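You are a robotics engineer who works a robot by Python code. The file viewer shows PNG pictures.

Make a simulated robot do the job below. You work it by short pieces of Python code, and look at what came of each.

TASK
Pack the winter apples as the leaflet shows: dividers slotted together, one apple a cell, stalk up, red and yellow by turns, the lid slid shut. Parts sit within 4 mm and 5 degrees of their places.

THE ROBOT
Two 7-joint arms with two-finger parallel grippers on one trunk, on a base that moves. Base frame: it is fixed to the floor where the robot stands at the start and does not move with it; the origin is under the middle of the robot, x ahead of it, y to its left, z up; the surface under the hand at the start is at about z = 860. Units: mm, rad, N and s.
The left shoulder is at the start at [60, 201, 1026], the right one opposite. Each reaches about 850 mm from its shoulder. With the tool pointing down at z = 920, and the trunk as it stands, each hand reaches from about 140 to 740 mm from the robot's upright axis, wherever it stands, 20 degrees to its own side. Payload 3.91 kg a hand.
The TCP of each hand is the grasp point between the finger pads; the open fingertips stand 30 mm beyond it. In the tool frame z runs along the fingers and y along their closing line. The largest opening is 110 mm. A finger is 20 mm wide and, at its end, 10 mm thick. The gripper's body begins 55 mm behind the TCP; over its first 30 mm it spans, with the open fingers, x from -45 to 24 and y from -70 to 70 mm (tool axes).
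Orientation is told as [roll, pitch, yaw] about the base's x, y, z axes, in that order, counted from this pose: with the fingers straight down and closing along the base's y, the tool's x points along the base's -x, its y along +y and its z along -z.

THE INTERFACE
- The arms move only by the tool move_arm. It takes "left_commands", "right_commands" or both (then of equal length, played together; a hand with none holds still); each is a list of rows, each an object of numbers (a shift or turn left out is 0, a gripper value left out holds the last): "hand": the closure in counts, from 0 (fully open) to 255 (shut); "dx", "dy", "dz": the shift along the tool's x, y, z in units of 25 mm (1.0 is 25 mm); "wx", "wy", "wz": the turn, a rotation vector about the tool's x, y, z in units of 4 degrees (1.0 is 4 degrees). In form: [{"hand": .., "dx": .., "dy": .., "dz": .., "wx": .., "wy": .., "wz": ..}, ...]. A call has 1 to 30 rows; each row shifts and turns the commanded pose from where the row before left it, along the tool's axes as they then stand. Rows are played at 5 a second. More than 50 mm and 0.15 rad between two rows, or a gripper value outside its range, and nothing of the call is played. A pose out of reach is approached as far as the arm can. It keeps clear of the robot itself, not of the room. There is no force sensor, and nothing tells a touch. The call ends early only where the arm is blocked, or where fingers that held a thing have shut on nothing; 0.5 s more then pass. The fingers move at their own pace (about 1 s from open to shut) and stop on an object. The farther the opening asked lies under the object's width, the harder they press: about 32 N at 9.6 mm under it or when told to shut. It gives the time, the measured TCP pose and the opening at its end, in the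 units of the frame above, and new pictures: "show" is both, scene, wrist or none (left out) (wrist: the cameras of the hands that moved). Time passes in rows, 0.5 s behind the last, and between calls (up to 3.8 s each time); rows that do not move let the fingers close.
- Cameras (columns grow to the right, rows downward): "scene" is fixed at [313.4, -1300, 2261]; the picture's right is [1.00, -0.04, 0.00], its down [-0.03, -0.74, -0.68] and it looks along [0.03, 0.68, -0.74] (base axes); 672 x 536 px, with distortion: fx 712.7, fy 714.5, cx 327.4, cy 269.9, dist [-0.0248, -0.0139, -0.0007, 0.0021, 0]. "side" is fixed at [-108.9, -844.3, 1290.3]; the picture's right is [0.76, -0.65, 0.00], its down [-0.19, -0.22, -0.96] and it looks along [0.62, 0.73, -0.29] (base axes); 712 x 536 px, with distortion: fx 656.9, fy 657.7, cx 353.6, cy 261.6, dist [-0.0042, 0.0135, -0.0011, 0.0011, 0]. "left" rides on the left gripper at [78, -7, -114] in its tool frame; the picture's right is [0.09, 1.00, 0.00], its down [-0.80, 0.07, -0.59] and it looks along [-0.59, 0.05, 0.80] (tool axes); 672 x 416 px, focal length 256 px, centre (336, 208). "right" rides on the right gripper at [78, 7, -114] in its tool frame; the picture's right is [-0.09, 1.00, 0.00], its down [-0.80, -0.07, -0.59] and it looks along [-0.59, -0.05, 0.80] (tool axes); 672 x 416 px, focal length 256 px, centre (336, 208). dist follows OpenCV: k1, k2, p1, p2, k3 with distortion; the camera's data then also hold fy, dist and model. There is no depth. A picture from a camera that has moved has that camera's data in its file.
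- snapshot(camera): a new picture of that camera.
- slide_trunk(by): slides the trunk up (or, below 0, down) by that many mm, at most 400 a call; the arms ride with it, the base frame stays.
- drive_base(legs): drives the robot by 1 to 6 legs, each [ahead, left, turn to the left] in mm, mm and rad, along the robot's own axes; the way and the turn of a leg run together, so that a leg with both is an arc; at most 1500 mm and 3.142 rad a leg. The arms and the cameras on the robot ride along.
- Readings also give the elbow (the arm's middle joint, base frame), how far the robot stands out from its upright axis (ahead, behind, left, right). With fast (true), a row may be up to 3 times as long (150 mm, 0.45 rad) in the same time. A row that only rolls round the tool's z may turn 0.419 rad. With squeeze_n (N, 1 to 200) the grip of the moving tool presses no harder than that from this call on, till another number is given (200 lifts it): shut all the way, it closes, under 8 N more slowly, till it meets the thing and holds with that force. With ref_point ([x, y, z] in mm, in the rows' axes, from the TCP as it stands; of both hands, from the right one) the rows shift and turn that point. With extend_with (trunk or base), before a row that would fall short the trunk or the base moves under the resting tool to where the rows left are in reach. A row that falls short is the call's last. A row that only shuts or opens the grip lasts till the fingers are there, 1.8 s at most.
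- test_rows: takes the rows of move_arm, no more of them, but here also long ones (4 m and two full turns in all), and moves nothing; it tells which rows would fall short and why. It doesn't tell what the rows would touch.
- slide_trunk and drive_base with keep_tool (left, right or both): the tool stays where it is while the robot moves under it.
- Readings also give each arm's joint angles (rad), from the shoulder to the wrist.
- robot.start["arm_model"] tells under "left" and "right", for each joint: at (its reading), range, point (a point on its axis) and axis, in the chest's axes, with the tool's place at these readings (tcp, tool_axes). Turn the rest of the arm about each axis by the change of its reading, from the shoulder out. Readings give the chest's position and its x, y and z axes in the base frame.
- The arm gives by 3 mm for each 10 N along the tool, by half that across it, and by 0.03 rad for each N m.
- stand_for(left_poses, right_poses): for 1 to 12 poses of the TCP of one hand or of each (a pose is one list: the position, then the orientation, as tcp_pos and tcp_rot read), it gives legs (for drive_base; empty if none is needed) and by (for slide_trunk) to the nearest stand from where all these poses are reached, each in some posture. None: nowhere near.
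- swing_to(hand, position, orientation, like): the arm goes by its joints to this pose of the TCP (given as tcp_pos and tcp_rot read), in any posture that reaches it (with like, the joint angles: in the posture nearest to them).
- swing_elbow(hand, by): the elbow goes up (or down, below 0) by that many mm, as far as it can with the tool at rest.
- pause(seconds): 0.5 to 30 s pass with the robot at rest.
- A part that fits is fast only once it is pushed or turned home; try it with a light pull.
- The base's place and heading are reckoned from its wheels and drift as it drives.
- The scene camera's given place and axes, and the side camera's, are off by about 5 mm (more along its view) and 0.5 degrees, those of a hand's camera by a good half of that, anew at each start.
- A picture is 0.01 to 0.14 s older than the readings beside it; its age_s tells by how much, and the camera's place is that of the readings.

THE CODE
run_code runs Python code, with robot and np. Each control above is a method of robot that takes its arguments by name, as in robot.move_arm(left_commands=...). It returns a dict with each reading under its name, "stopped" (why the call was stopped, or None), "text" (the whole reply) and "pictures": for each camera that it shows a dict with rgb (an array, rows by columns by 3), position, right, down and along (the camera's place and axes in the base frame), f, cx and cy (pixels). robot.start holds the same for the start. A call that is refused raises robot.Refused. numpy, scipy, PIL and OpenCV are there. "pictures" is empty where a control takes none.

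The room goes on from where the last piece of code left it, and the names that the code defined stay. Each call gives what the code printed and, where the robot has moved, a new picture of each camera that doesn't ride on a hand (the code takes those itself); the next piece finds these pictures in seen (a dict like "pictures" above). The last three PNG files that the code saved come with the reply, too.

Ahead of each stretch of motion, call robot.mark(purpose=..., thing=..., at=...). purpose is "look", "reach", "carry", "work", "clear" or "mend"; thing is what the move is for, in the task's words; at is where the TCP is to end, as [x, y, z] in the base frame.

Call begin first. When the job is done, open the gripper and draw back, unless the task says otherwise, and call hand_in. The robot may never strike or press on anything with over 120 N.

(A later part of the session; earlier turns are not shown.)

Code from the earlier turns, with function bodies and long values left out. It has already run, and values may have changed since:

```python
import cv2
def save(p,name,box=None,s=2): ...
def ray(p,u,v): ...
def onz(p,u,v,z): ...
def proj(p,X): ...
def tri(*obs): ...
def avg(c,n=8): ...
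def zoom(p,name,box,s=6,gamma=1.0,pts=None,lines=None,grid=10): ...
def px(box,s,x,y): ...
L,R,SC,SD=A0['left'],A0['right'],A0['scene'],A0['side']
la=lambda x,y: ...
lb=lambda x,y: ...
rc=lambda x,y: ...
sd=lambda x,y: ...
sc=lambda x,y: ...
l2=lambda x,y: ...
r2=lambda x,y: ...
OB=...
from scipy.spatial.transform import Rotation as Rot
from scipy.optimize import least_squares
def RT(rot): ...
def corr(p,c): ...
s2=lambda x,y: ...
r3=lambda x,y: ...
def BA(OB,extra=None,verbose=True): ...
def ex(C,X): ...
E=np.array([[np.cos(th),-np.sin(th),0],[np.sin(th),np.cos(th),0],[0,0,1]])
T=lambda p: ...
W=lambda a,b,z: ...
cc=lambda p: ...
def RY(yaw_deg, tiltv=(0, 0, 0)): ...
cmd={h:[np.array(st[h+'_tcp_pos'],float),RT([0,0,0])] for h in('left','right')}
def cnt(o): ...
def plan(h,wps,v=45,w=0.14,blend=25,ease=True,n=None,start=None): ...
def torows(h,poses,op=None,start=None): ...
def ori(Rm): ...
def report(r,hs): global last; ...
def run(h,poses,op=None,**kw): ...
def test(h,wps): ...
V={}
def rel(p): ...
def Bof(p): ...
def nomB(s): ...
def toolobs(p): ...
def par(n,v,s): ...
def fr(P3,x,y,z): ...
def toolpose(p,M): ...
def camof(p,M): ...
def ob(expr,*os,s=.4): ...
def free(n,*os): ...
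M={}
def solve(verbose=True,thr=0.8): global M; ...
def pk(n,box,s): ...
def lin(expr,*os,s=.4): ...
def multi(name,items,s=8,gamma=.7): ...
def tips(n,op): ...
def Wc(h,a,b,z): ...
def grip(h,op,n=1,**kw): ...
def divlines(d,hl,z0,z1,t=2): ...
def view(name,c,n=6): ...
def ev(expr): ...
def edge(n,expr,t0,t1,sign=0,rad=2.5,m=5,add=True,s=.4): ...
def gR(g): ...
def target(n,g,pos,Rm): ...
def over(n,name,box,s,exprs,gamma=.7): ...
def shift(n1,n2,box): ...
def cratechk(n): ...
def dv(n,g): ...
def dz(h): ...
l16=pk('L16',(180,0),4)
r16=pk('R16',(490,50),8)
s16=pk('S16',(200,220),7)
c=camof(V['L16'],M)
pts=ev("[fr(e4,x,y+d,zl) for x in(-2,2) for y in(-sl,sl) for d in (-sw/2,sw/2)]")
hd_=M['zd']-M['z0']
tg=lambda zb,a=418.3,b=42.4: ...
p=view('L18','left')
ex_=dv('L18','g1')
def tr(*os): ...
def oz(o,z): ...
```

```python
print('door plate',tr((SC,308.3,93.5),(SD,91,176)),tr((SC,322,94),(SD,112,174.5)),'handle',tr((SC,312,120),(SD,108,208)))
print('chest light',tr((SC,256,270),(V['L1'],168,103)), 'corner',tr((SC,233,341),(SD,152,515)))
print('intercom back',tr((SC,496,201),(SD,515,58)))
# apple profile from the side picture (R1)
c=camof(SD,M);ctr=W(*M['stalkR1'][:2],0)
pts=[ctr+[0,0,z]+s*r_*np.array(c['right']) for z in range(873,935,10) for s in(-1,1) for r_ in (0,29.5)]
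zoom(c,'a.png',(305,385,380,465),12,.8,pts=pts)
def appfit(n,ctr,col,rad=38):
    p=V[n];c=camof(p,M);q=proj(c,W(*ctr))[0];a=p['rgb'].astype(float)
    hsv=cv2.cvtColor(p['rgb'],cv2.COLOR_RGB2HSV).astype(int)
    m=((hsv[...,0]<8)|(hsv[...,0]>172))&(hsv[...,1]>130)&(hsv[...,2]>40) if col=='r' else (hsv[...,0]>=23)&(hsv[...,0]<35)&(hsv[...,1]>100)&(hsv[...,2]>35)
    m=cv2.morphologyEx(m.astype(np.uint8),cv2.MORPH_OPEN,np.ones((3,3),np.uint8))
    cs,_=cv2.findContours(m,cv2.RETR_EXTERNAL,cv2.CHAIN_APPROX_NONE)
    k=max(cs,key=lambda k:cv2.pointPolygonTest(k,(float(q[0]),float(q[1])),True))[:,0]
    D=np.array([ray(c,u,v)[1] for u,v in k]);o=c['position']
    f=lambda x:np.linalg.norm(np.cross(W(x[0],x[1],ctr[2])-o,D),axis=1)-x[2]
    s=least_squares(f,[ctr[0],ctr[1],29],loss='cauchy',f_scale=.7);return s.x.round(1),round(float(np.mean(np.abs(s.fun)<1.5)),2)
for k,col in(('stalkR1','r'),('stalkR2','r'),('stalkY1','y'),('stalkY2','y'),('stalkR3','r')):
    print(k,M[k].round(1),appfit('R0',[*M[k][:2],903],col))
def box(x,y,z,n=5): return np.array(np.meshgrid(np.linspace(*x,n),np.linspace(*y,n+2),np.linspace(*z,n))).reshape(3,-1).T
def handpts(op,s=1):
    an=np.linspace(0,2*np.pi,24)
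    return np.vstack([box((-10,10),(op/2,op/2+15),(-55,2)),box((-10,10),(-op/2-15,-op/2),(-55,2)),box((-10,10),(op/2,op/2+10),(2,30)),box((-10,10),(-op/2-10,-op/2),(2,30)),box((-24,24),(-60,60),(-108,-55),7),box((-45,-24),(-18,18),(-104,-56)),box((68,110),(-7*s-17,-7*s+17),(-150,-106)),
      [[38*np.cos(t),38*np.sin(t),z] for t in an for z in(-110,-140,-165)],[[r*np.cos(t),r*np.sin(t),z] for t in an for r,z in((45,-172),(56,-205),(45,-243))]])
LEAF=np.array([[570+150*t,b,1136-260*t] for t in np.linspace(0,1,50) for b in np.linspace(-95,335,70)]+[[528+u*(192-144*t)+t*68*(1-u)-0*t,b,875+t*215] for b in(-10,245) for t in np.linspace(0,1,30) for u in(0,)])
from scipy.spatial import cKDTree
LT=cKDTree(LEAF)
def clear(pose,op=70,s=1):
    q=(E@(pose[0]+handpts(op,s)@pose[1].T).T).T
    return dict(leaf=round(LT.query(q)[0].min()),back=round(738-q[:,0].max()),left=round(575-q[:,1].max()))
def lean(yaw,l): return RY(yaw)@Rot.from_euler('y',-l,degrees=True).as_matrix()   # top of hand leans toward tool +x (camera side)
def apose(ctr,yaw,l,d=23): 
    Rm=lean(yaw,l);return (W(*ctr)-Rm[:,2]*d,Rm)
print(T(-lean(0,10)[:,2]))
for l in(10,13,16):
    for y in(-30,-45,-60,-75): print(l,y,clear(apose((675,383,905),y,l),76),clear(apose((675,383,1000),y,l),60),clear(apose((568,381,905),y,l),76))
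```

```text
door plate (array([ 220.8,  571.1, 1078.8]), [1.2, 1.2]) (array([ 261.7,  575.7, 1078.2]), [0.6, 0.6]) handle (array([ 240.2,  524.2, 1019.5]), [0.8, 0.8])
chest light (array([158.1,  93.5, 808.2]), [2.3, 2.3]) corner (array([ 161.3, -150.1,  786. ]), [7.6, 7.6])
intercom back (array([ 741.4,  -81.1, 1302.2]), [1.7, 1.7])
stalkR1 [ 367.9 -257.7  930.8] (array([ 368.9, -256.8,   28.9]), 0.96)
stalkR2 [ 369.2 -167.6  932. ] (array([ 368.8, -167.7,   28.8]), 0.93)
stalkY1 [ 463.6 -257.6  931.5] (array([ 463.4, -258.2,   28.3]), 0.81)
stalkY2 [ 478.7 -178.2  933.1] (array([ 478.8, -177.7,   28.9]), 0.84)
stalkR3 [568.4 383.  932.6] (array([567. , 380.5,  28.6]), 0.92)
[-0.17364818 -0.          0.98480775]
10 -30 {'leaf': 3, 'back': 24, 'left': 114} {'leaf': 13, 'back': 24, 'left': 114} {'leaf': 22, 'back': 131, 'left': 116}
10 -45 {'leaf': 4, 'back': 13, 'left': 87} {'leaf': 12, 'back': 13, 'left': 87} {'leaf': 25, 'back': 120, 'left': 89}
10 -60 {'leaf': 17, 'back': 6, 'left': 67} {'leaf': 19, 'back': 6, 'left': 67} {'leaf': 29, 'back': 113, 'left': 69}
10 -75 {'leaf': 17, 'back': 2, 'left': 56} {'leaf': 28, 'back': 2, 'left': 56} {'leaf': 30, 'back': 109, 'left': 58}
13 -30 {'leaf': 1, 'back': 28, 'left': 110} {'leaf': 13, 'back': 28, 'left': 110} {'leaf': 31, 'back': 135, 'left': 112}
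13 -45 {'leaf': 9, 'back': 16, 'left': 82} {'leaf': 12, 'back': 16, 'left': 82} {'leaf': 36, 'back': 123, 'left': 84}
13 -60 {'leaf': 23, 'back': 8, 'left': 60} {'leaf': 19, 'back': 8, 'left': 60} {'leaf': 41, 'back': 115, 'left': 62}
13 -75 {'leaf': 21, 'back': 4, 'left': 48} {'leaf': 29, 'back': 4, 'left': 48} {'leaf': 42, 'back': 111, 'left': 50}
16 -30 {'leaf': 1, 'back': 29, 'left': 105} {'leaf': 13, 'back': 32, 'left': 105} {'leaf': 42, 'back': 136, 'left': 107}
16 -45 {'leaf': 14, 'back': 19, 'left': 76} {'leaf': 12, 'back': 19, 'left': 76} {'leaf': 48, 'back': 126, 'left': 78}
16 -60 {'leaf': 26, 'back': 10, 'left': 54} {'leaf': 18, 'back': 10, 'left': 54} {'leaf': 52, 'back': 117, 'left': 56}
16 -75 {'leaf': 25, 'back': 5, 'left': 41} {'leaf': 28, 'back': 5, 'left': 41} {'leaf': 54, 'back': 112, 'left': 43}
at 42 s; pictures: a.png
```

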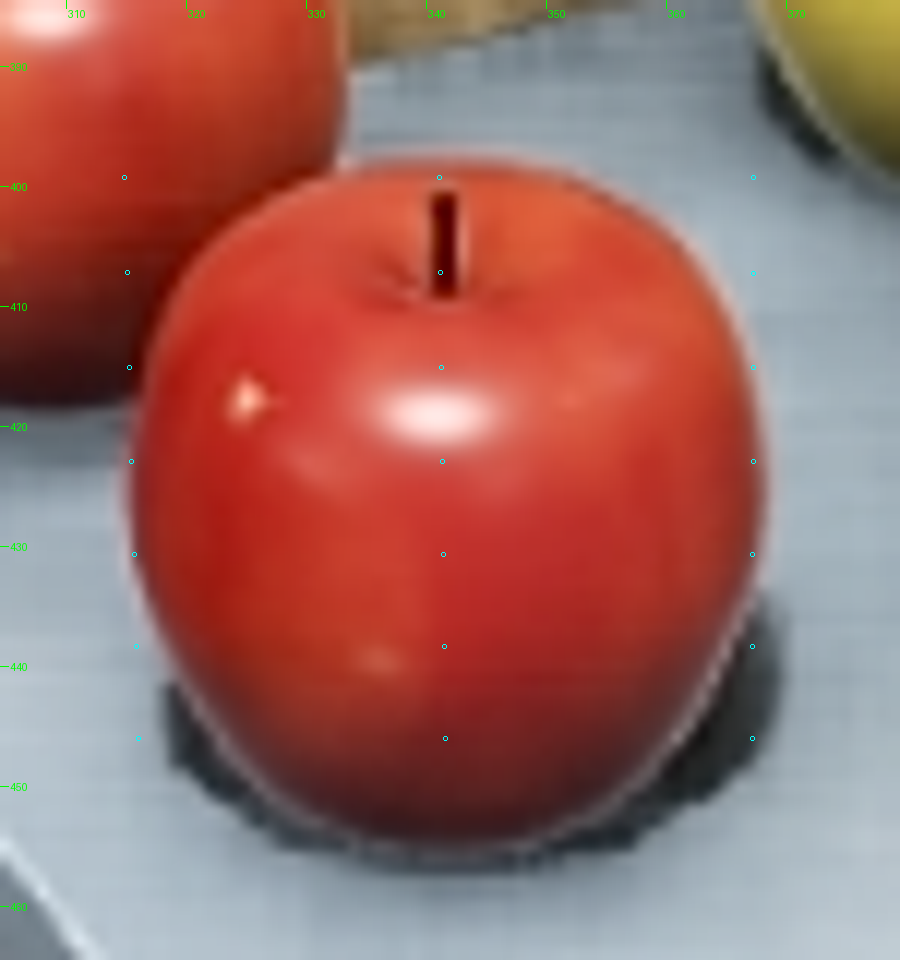

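```python
CELL={'n':(338.0,415.8),'f':(419.9,499.4)};CB={'-':(-120.6,-41.8),'0':(-37.6,40.4),'+':(44.6,125.3)}
def obst():
    B=[((328,338),(-131,135),(872,960)),((499.4,510),(-131,135),(872,960)),((328,510),(-131,-120.6),(872,960)),((328,510),(125.3,135.3),(872,948)),
       ((415.8,419.9),(-121,125),(872,931)),((338,499),(-41.8,-37.6),(872,931)),((338,499),(40.4,44.6),(872,931)),((410,427.5),(-121,-115),(872,931)),((410,427.5),(119.5,126),(872,931))]
    return np.array(B,float)
OBX=obst()
def fpts(op): return np.vstack([box((-10,10),(s*op/2,s*(op/2+15)),(-55,0.5),9) for s in(-1,1)]+[box((-10,10),(s*op/2,s*(op/2+10)),(.5,30),15) for s in(-1,1)])
def cellclear(pose,op):
    q=(E@(pose[0]+fpts(op)@pose[1].T).T).T
    d=np.maximum(OBX[None,:,:,0]-q[:,None],q[:,None]-OBX[None,:,:,1]);return d.max(2).min()
NC={'n':418.7-41.4,'f':418.7+41.4};NB={'-':2.3-82.6,'0':2.3,'+':2.3+82.6}
def bestoff(ca_,cb_,yaw,l,op=64,d=24,lim=1.5):
    return max((round(float(cellclear(apose((NC[ca_]+x,NB[cb_]+y,912.5),yaw,l,d),op)-.1*np.hypot(x,y)),2),float(x),float(y)) for x in np.linspace(-lim,lim,5) for y in np.linspace(-lim,lim,5))
for cell,yaws in((('f','+'),(45,-45)),(('f','0'),(-45,-38,-52)),(('f','-'),(45,-45)),(('n','-'),(45,-45)),(('n','0'),(45,-45,40,-40)),(('n','+'),(45,-45))):
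    for yw in yaws: print(cell,yw,[(l,bestoff(*cell,yw,l)) for l in(-8,-5,0,5,8,12,16)])
```

```text
('f', '+') 45 [(-8, (-3.95, -1.5, 0.0)), (-5, (-2.36, -1.5, 0.0)), (0, (0.33, -1.5, -0.75)), (5, (1.15, -0.75, 0.0)), (8, (1.38, 0.0, 0.0)), (12, (0.95, 0.75, 0.75)), (16, (0.18, 0.75, 0.75))]
('f', '+') -45 [(-8, (-3.95, -1.5, 0.0)), (-5, (-2.36, -1.5, 0.0)), (0, (0.33, -1.5, -0.75)), (5, (-0.4, 0.0, -1.5)), (8, (-1.48, 0.0, -1.5)), (12, (-2.88, 0.0, -1.5)), (16, (-4.21, 0.0, -1.5))]
('f', '0') -45 [(-8, (-3.95, -1.5, 0.0)), (-5, (-2.36, -1.5, 0.0)), (0, (0.34, -1.5, 0.0)), (5, (1.05, -0.75, -1.5)), (8, (0.85, 0.0, -1.5)), (12, (-0.0, 0.0, -1.5)), (16, (-0.84, 0.0, -1.5))]
('f', '0') -38 [(-8, (-1.66, -0.75, -0.75)), (-5, (-1.08, 0.0, -0.75)), (0, (-0.48, 0.0, -0.75)), (5, (-1.3, 0.0, -1.5)), (8, (-1.46, 0.0, -1.5)), (12, (-1.87, 0.0, -1.5)), (16, (-2.07, 0.0, 0.0))]
('f', '0') -52 [(-8, (-5.18, -0.75, 0.0)), (-5, (-4.53, -1.5, 0.0)), (0, (-2.54, -1.5, 0.0)), (5, (-1.6, -1.5, 0.0)), (8, (-1.29, -0.75, 0.0)), (12, (-1.39, 0.0, 0.0)), (16, (-1.56, 0.75, 0.0))]
('f', '-') 45 [(-8, (-3.95, -1.5, 0.0)), (-5, (-2.36, -1.5, 0.0)), (0, (0.33, -1.5, 0.75)), (5, (-1.36, 0.0, 1.5)), (8, (-2.95, 0.0, 1.5)), (12, (-4.86, 0.0, 0.75)), (16, (-5.18, 0.0, -0.75))]
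('f', '-') -45 [(-8, (-3.96, -1.5, 0.75)), (-5, (-2.38, -1.5, 0.75)), (0, (0.33, -1.5, 0.75)), (5, (0.61, -0.75, -0.75)), (8, (0.73, 0.0, -1.5)), (12, (0.2, 0.0, -1.5)), (16, (-0.82, 0.0, -1.5))]
('n', '-') 45 [(-8, (0.52, -0.75, -0.75)), (-5, (0.47, 0.0, 0.0)), (0, (0.06, 1.5, 0.75)), (5, (-2.38, 1.5, 0.75)), (8, (-3.96, 1.5, 0.75)), (12, (-4.86, 0.0, 0.75)), (16, (-5.18, 0.0, -0.75))]
('n', '-') -45 [(-8, (-2.95, 0.0, 1.5)), (-5, (-1.36, 0.0, 1.5)), (0, (0.06, 1.5, 0.75)), (5, (-2.36, 1.5, 0.0)), (8, (-3.95, 1.5, 0.0)), (12, (-4.76, 0.0, 0.0)), (16, (-4.93, 0.75, 0.0))]
('n', '0') 45 [(-8, (0.46, -0.75, -1.5)), (-5, (0.4, 0.0, -0.75)), (0, (0.08, 1.5, 0.0)), (5, (-2.36, 1.5, 0.0)), (8, (-3.95, 1.5, 0.0)), (12, (-4.76, 0.0, 0.0)), (16, (-4.93, 0.75, 0.0))]
('n', '0') -45 [(-8, (0.55, -0.75, 0.0)), (-5, (0.47, 0.0, 0.0)), (0, (0.08, 1.5, 0.0)), (5, (-2.36, 1.5, 0.0)), (8, (-3.95, 1.5, 0.0)), (12, (-4.76, 0.0, 0.0)), (16, (-4.93, 0.75, 0.0))]
('n', '0') 40 [(-8, (-0.83, 0.0, -1.5)), (-5, (-0.66, 0.0, -1.5)), (0, (0.17, 0.0, -0.75)), (5, (-0.56, 1.5, -0.75)), (8, (-1.87, 1.5, 0.0)), (12, (-4.11, 1.5, 0.0)), (16, (-4.83, 0.0, 0.0))]
('n', '0') -40 [(-8, (-0.98, 0.0, 0.0)), (-5, (-0.46, 0.0, -0.75)), (0, (0.17, 0.0, -0.75)), (5, (-0.73, 1.5, -1.5)), (8, (-1.89, 1.5, -0.75)), (12, (-4.11, 1.5, 0.0)), (16, (-4.83, 0.0, 0.0))]
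('n', '+') 45 [(-8, (-1.48, 0.0, -1.5)), (-5, (-0.4, 0.0, -1.5)), (0, (0.06, 1.5, -0.75)), (5, (-2.36, 1.5, 0.0)), (8, (-3.95, 1.5, 0.0)), (12, (-4.76, 0.0, 0.0)), (16, (-4.93, 0.75, 0.0))]
('n', '+') -45 [(-8, (0.55, -0.75, 0.0)), (-5, (0.47, 0.0, 0.0)), (0, (0.06, 1.5, -0.75)), (5, (-2.36, 1.5, 0.0)), (8, (-3.95, 1.5, 0.0)), (12, (-4.76, 0.0, 0.0)), (16, (-4.93, 0.75, 0.0))]
at 42 s; pictures: none, as the robot has not moved
```

```python
def pathclear(poses,op=70,s=1):
    cs=[clear(p,op,s) for p in poses];return {k:min(c[k] for c in cs) for k in cs[0]}
def Pc(h,pose): return (pose[0]-M['off_'+h],pose[1])
c0=T(cmd['left'][0])
pre=Pc('left',apose((567.5,381.5,903),-45,10,24+62))
path=plan('left',[(W(c0[0],c0[1],975),cmd['left'][1]),(W(c0[0],c0[1],1012),RY(-4)),(W(470,385,1010),lean(-45,10)),pre],v=38,blend=22)
print(len(path),pathclear(path,82))
robot.mark(purpose='clear',thing='second cross divider',at=W(442,42,1010).tolist())
grip('left',24)
robot.mark(purpose='reach',thing='red apple',at=apose((567.5,381.5,903),-45,10,24)[0].tolist())
r=run('left',path,op={4:82})
p=view('L19','left');view('R19','right');view('S19','side');view('C19','scene');rel(p)
over('L19','a.png',(0,0,672,416),2,["[W(567.5,381.5,932.5),W(675,383,932.5),W(720,335,876),W(738,430,860)]"],.7)
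over('R19','b.png',(440,50,660,210),5,[])
```

```text
16 {'leaf': 36, 'back': 128, 'left': 81}
t 42.9 stopped None trunk [-470.0, 120.0] base [-1.7, 2.7, -0.003]
left cmd [442.4  42.  933.5] [0.09 0.01 0.06] read [441.6  42.7 934.3] [-0.28 -0.11  0.29] open 23.7 q [-0.632, 0.805, 0.003, 1.524, -0.321, 1.049, 0.606] elbow [ 220.  201. 1296.]
t 46.5 stopped None trunk [-470.0, 120.0] base [-1.7, 2.7, -0.003]
left cmd [557.9 391.7 987. ] [-44.56  -7.05  -7.11] read [557.4 392.2 987.4] [-44.58  -7.08  -7.2 ] open 82.3 q [0.099, 0.794, 0.099, 0.946, -0.278, 1.311, -0.995] elbow [ 227.  366. 1238.]
cam in cmd [  78.4   -7.5 -114. ] [0.0865 0.9962 0.0016] [-0.5926  0.0502  0.8039]
at 47 s; pictures: scene, side, a.png, b.png
```

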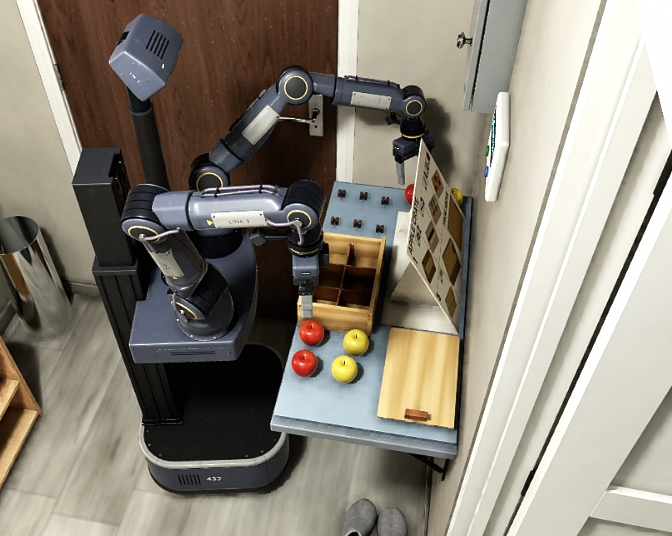

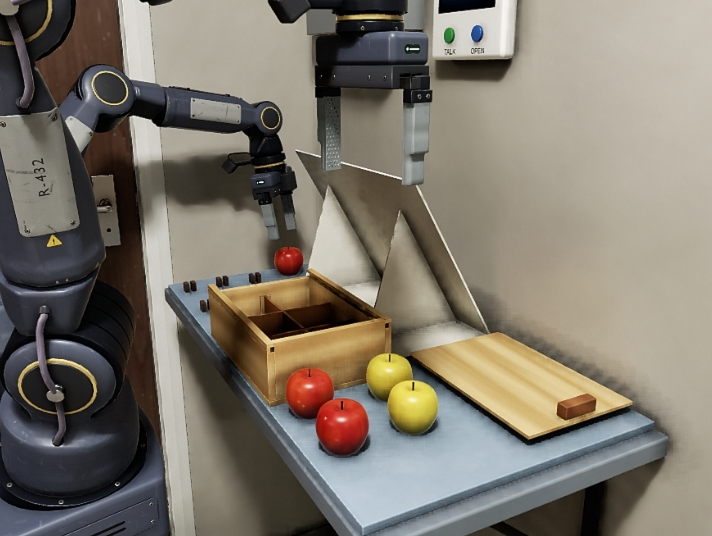

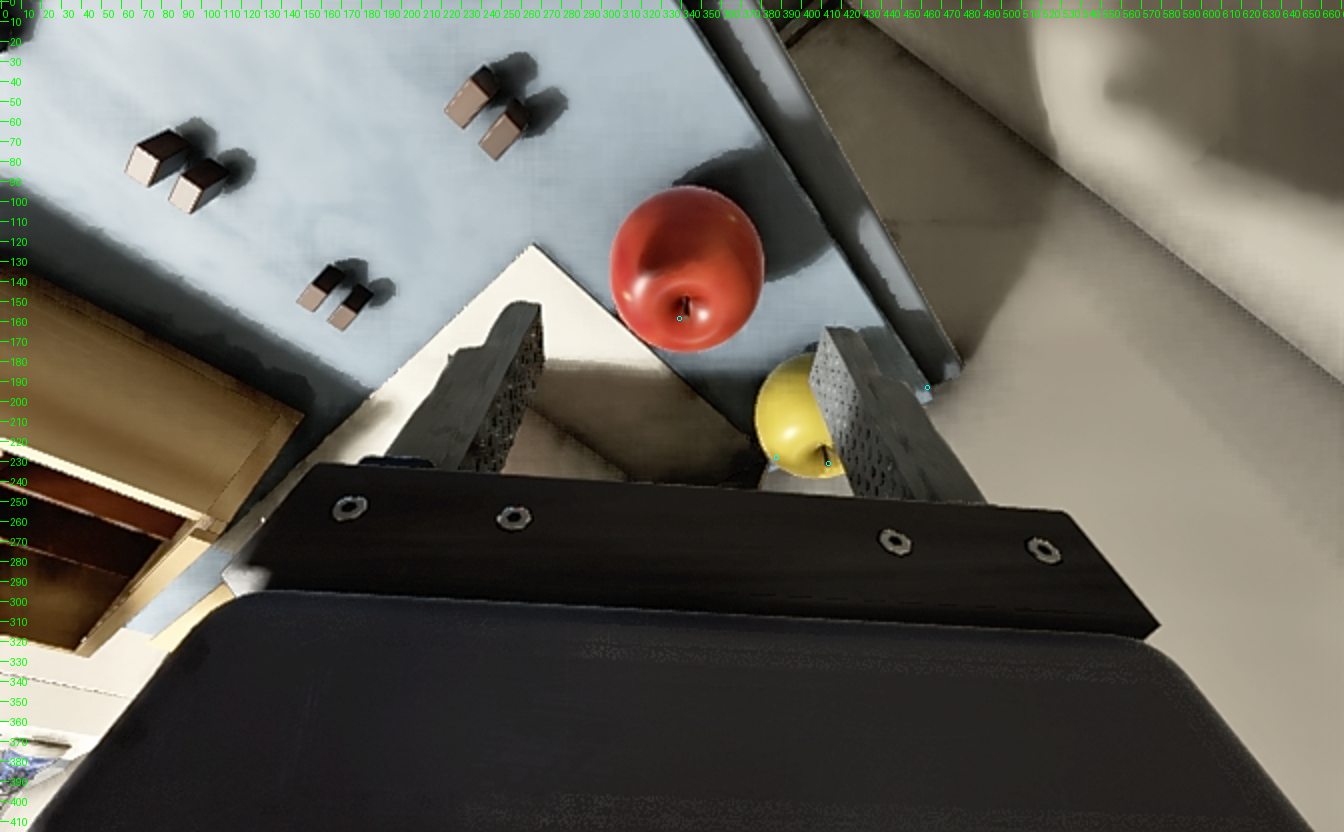

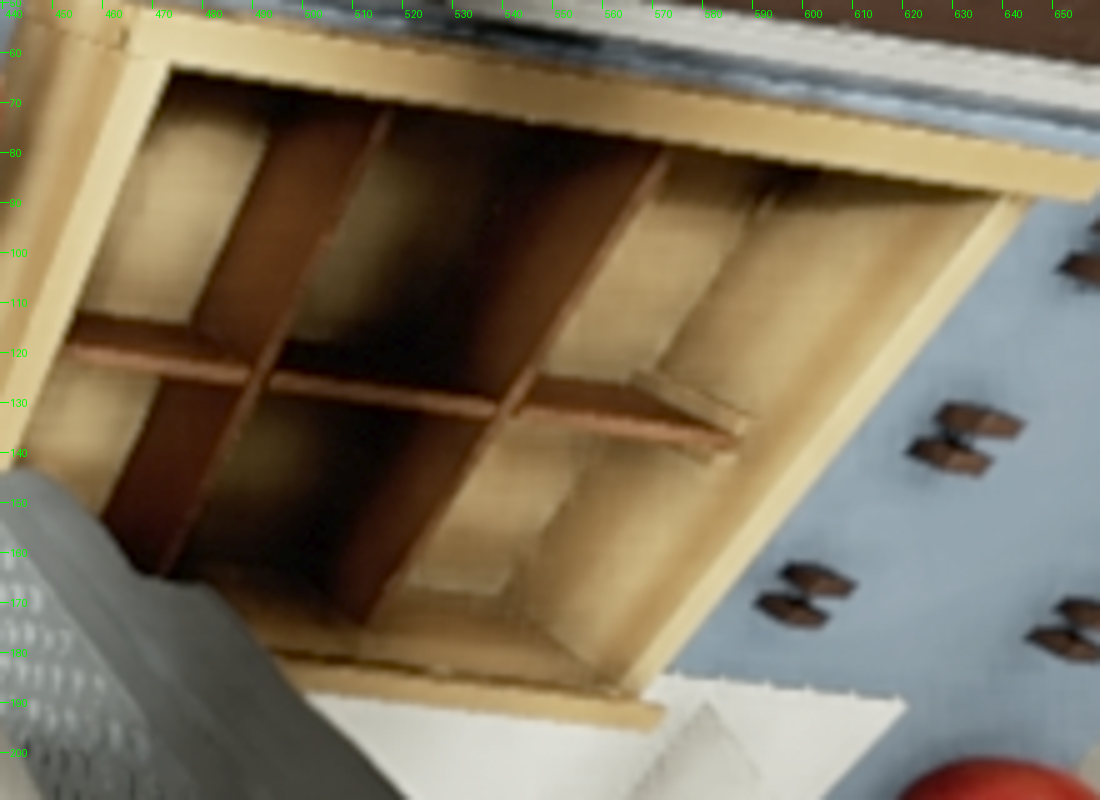

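```python
l19=pk('L19',(0,0),2)
print(appfit('L19',[569,384,903],'r'),appfit('L19',[675,383,903],'y'),appfit('S19',[569,384,903],'r'))
ob('W(*stalkR3)',l19(688,315));ob('W(*lb_)',l19(532,243));ob('fr(crate,hw,hl,z0)',l19(305,415))
solve(['stalkR3','v_L19','lb_'],thr=1.6)
print(appfit('L19',[569,384,903],'r'),appfit('L19',[675,383,903],'y'),oz(l19(828,463),932.5),'corner',oz(l19(964,368),860),oz(l19(934,398),873))
over('L19','a.png',(290,80,500,260),6,["W(*stalkR3)"],.6)
```

```text
(array([569.1, 383.3,  29.8]), 0.98) (array([666.3, 376.6,  22.2]), 0.37) (array([567.5, 382.3,  29. ]), 0.8)
lb_ [527.45 329.81 873.94] +- [0.4 0.4 0.8]
stalkR3 [568.78 384.26 931.81] +- [0.5 0.5 0.8]
v_L19 [ 0.06 -0.06 -0.21 -0.03 -0.03 -0.07] +- [0.3 0.4 0.4 0.1 0.1 0.1]
  res fr(crate,-hw,-hl,zt) R5 [2.  0.6]
(array([569.1, 383.3,  29.8]), 0.98) (array([671.8, 381.1,  28.5]), 0.55) [674.6 382.9 932.5] corner [735.8 450.9 860. ] [733.5 430.5 873. ]
at 47 s; pictures: a.png
```

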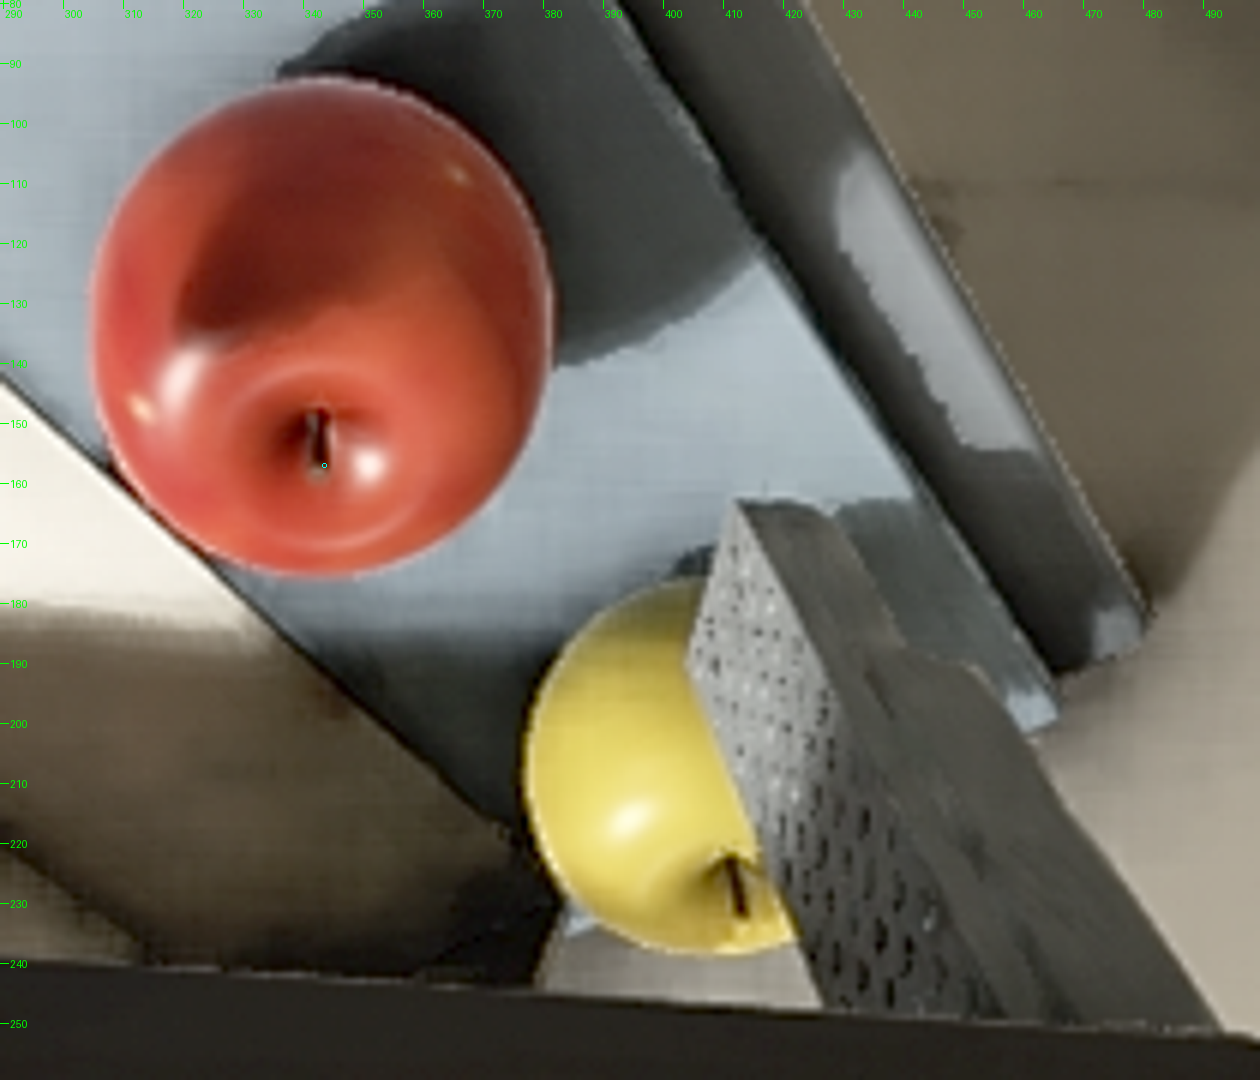

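```python
A3=(568.8,383.5,903)
g=Pc('left',apose(A3,-45,10,24))
r=run('left',plan('left',[g],v=25))
view('L20','left',3)
grip('left',0,squeeze_n=14)
p=view('L21','left');view('S21','side');rel(p)
ex_=["W(568.8,383.5,931.8)"]
multi('a.png',[(camof(V[n],M),(250,80,430,250),[ev(ex_[0])]) for n in('L20','L21')],4)
over('S21','b.png',(230,130,350,290),6,ex_)
```

```text
t 47.9 stopped None trunk [-470.0, 120.0] base [-1.7, 2.7, -0.003]
left cmd [566.8 386.2 926. ] [-44.56  -7.05  -7.11] read [566.1 386.3 926.2] [-44.58  -7.08  -7.2 ] open 82.3 q [0.12, 0.871, 0.091, 1.0, -0.286, 1.175, -0.99] elbow [ 241.  367. 1222.]
t 50.2 stopped None trunk [-470.0, 120.0] base [-1.7, 2.7, -0.003]
left cmd [566.8 386.2 926. ] [-44.56  -7.05  -7.11] read [566.1 386.  926.4] [-44.6   -7.04  -7.08] open 56.2 q [0.119, 0.873, 0.091, 0.998, -0.286, 1.18, -0.988] elbow [ 241.  367. 1222.]
cam in cmd [  78.8   -8.3 -114.2] [0.0879 0.9962 0.0011] [-0.5911  0.0512  0.805 ]
at 50 s; pictures: scene, side, a.png, b.png
```

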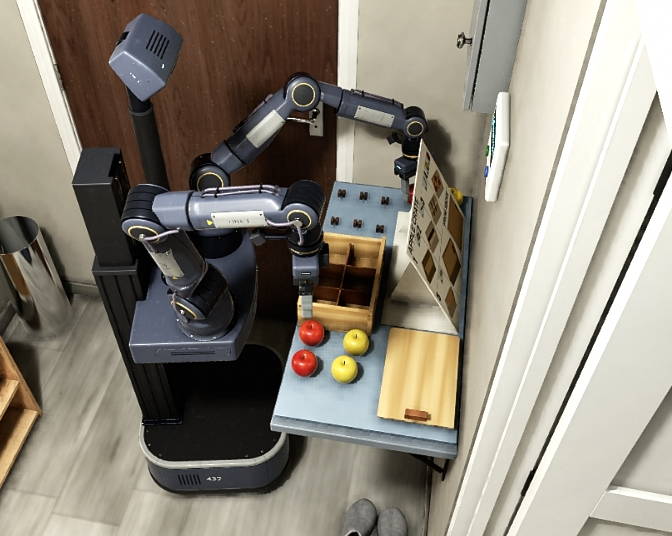

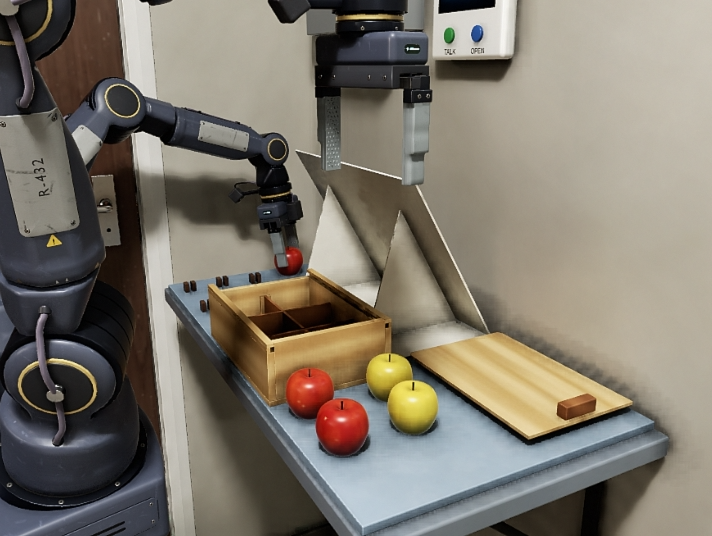

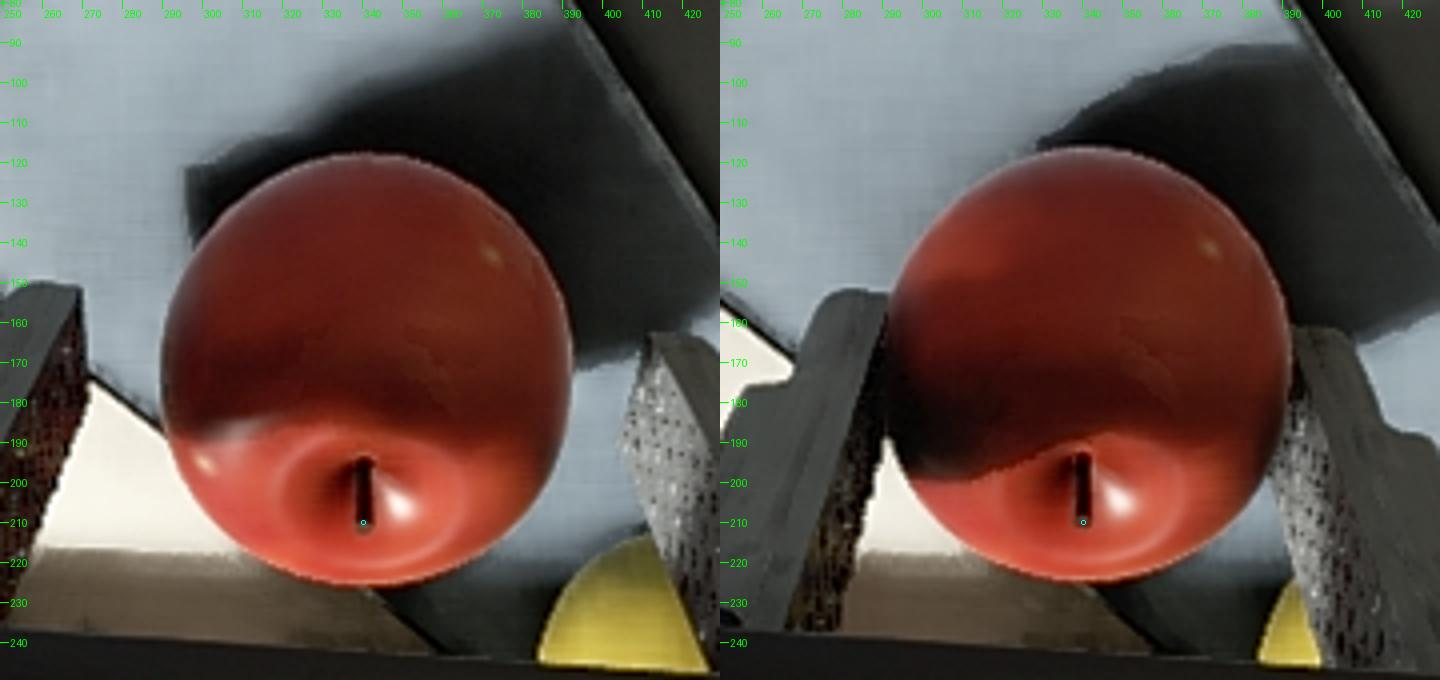

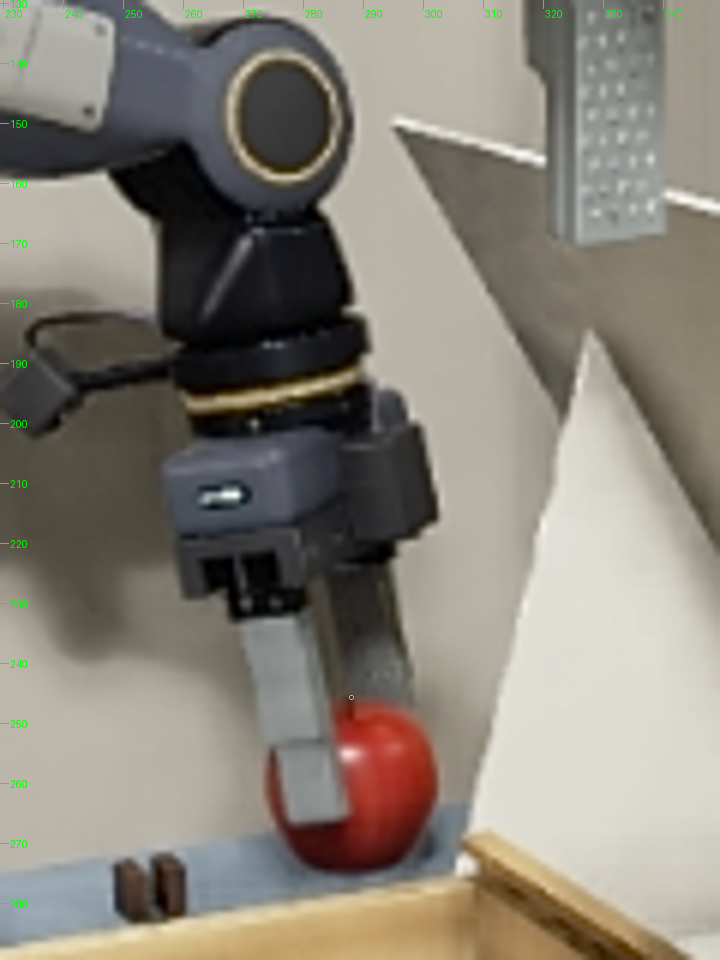

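```python
cell=(NC['f']+.3,NB['+']+.2)
path=plan('left',[Pc('left',apose(A3,-45,10,24+45)),Pc('left',apose((480,370,1000),-35,10,24)),Pc('left',apose((452,130,1015),40,10,24)),Pc('left',apose((*cell,1003),45,10,24)),Pc('left',apose((*cell,975),45,10,24))],v=36,blend=14)
print(len(path),pathclear(path,58),[round(cellclear(q,57),1) for q in path[-6:]])
robot.mark(purpose='carry',thing='red apple',at=apose((*cell,912),45,10,24)[0].tolist())
r=run('left',path)
p=view('L22','left');view('R22','right');view('S22','side');rel(p)
GR=["[W(a,b,931) for a in (415.8,419.9) for b in(-115,-41.8,-37.6,40.4,44.6,119.5)]","[W(a,b,931) for a in (338,499.4) for b in(-41.8,-37.6,40.4,44.6)]","[fr(crate,x,y,zt) for x in(-hw,hw,-hw+lip,hw-lip) for y in(-hl,hl)]"]
over('L22','a.png',(100,0,600,260),3,GR,.6);over('R22','b.png',(440,50,660,230),5,GR)
```

```text
18 {'leaf': 32, 'back': 121, 'left': 82} [np.float64(43.9), np.float64(45.5), np.float64(44.7), np.float64(35.5), np.float64(18.2), np.float64(8.9)]
t 54.2 stopped None trunk [-470.0, 120.0] base [-1.7, 2.7, -0.003]
left cmd [458.4  81.9 998. ] [44.56  7.05 -7.11] read [456.6  82.9 998.6] [44.4   7.01 -6.86] open 56.2 q [-0.761, 0.688, -0.166, 1.503, -0.375, 1.131, 1.354] elbow [ 178.  196. 1319.]
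cam in cmd [  79.    -5.6 -115. ] [ 0.0866  0.9963 -0.0027] [-0.5882  0.0534  0.8069]
at 54 s; pictures: scene, side, a.png, b.png
```

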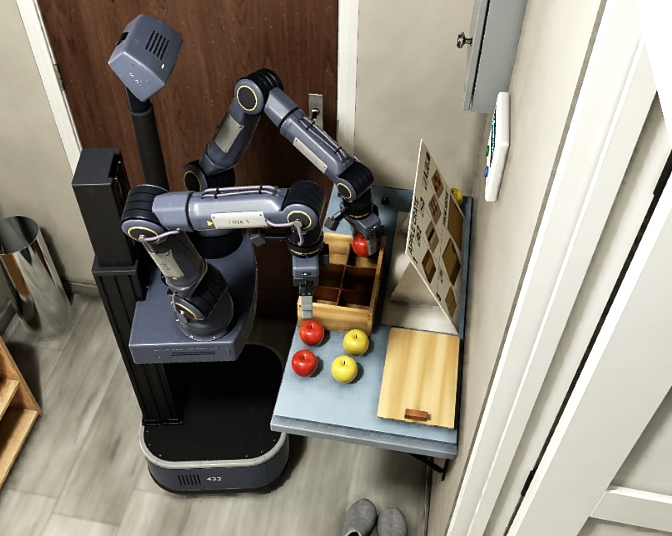

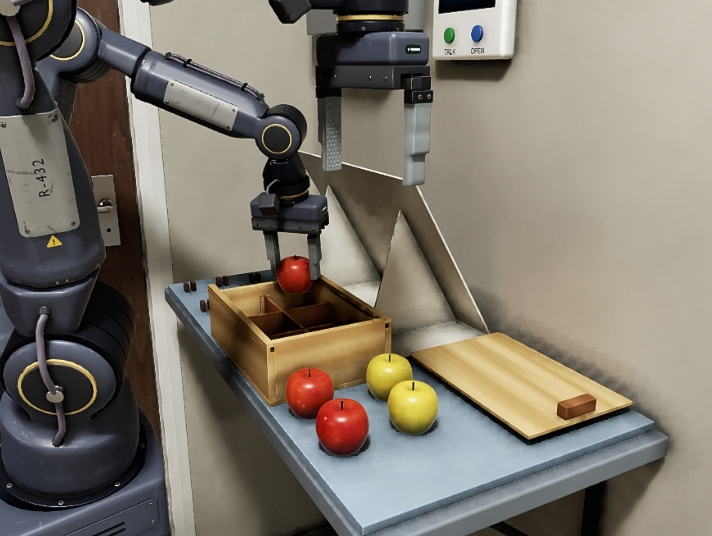

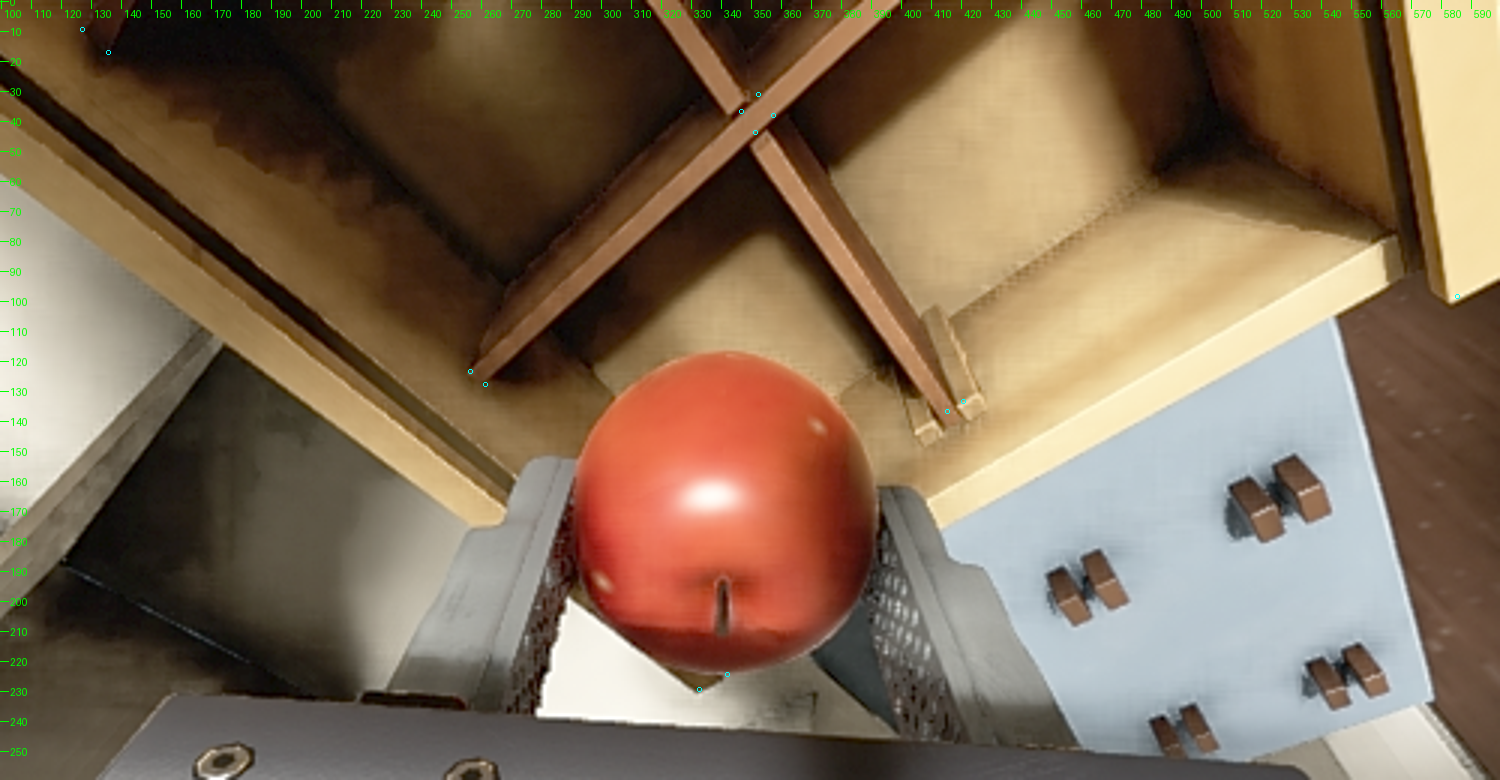

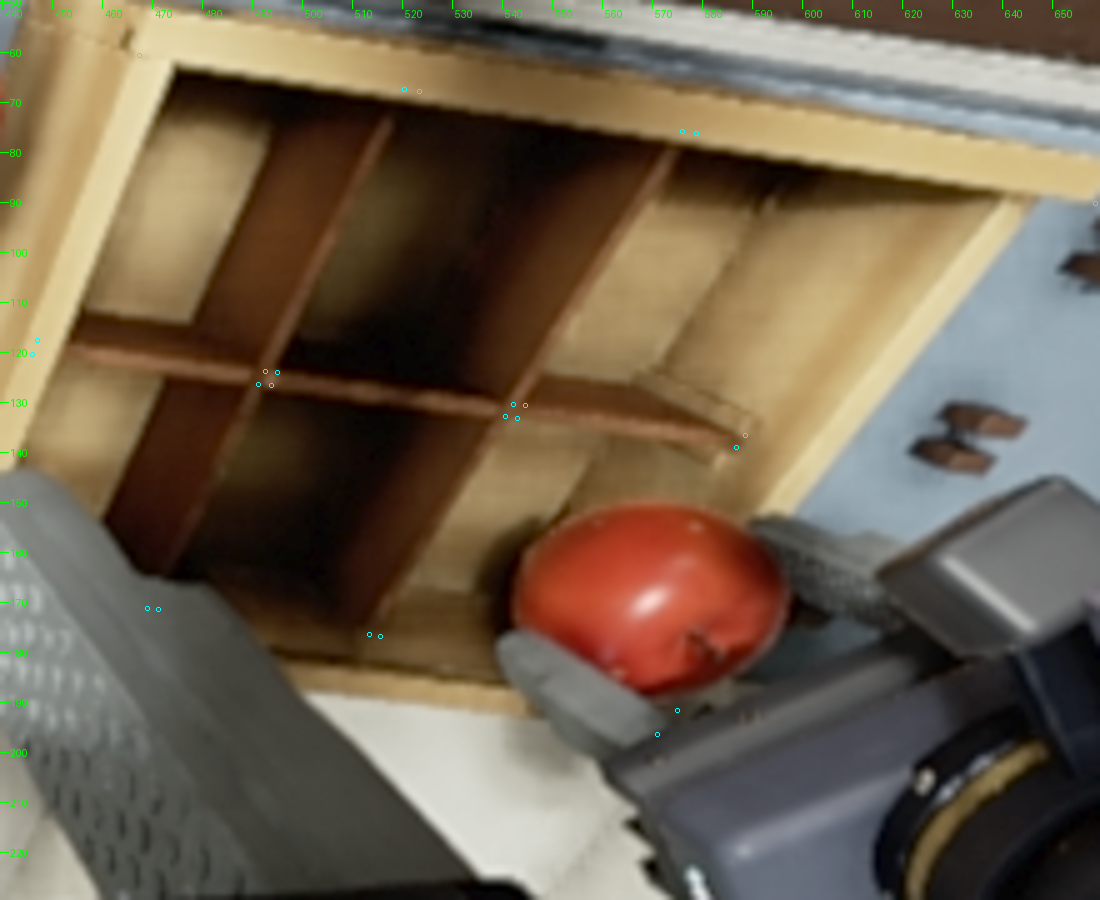

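```python
r=run('left',plan('left',[Pc('left',apose((*cell,911.5),45,10,24))],v=14))
view('L23','left',3);print('dz',dz('left'))
if dz('left')<3.5:
    robot.mark(purpose='clear',thing='red apple',at=W(435,270,1020).tolist())
    grip('left',63)
    view('L24','left',3)
    r=run('left',plan('left',[Pc('left',apose((*cell,990),45,10,24)),Pc('left',apose((440,280,1000),-30,14,24))],v=32,blend=14),op={5:76})
    view('L25','left');view('R25','right');view('S25','side');view('C25','scene');cratechk('S25')
    multi('a.png',[(camof(V[n],M),(230,50,450,250),[W(*cell,940.5)]) for n in('L23','L24')],3)
    over('R25','b.png',(440,50,660,230),5,GR+["W(NC_,NB_,940.5)".replace('NC_',str(NC['f'])).replace('NB_',str(NB['+']))])
```

```text
t 55.9 stopped None trunk [-470.0, 120.0] base [-1.7, 2.7, -0.003]
left cmd [458.4  81.9 934.5] [44.56  7.05 -7.11] read [455.9  81.6 935.7] [44.4   7.01 -6.86] open 56.2 q [-0.737, 0.775, -0.182, 1.585, -0.393, 0.958, 1.391] elbow [ 200.  181. 1308.]
dz 1.2058559278518715
t 56.7 stopped None trunk [-470.0, 120.0] base [-1.7, 2.7, -0.003]
left cmd [458.4  81.9 934.5] [44.56  7.05 -7.11] read [455.5  81.7 936. ] [44.41  7.09 -7.27] open 63.3 q [-0.742, 0.771, -0.187, 1.592, -0.398, 0.951, 1.396] elbow [ 198.  182. 1309.]
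t 59.9 stopped None trunk [-470.0, 120.0] base [-1.7, 2.7, -0.003]
left cmd [ 435.9  282.6 1022.6] [-29.26  -6.95 -12.18] read [ 435.   283.8 1024.8] [-29.24  -7.18 -12.03] open 76.0 q [-0.086, 0.328, 0.063, 1.67, -0.262, 1.009, -0.506] elbow [ 100.  331. 1329.]
crate shift px [array([0.22, 0.15], dtype=float32), array([0.39, 0.18], dtype=float32), None, array([0.22, 0.08], dtype=float32)]
at 60 s; pictures: scene, side, a.png, b.png
```

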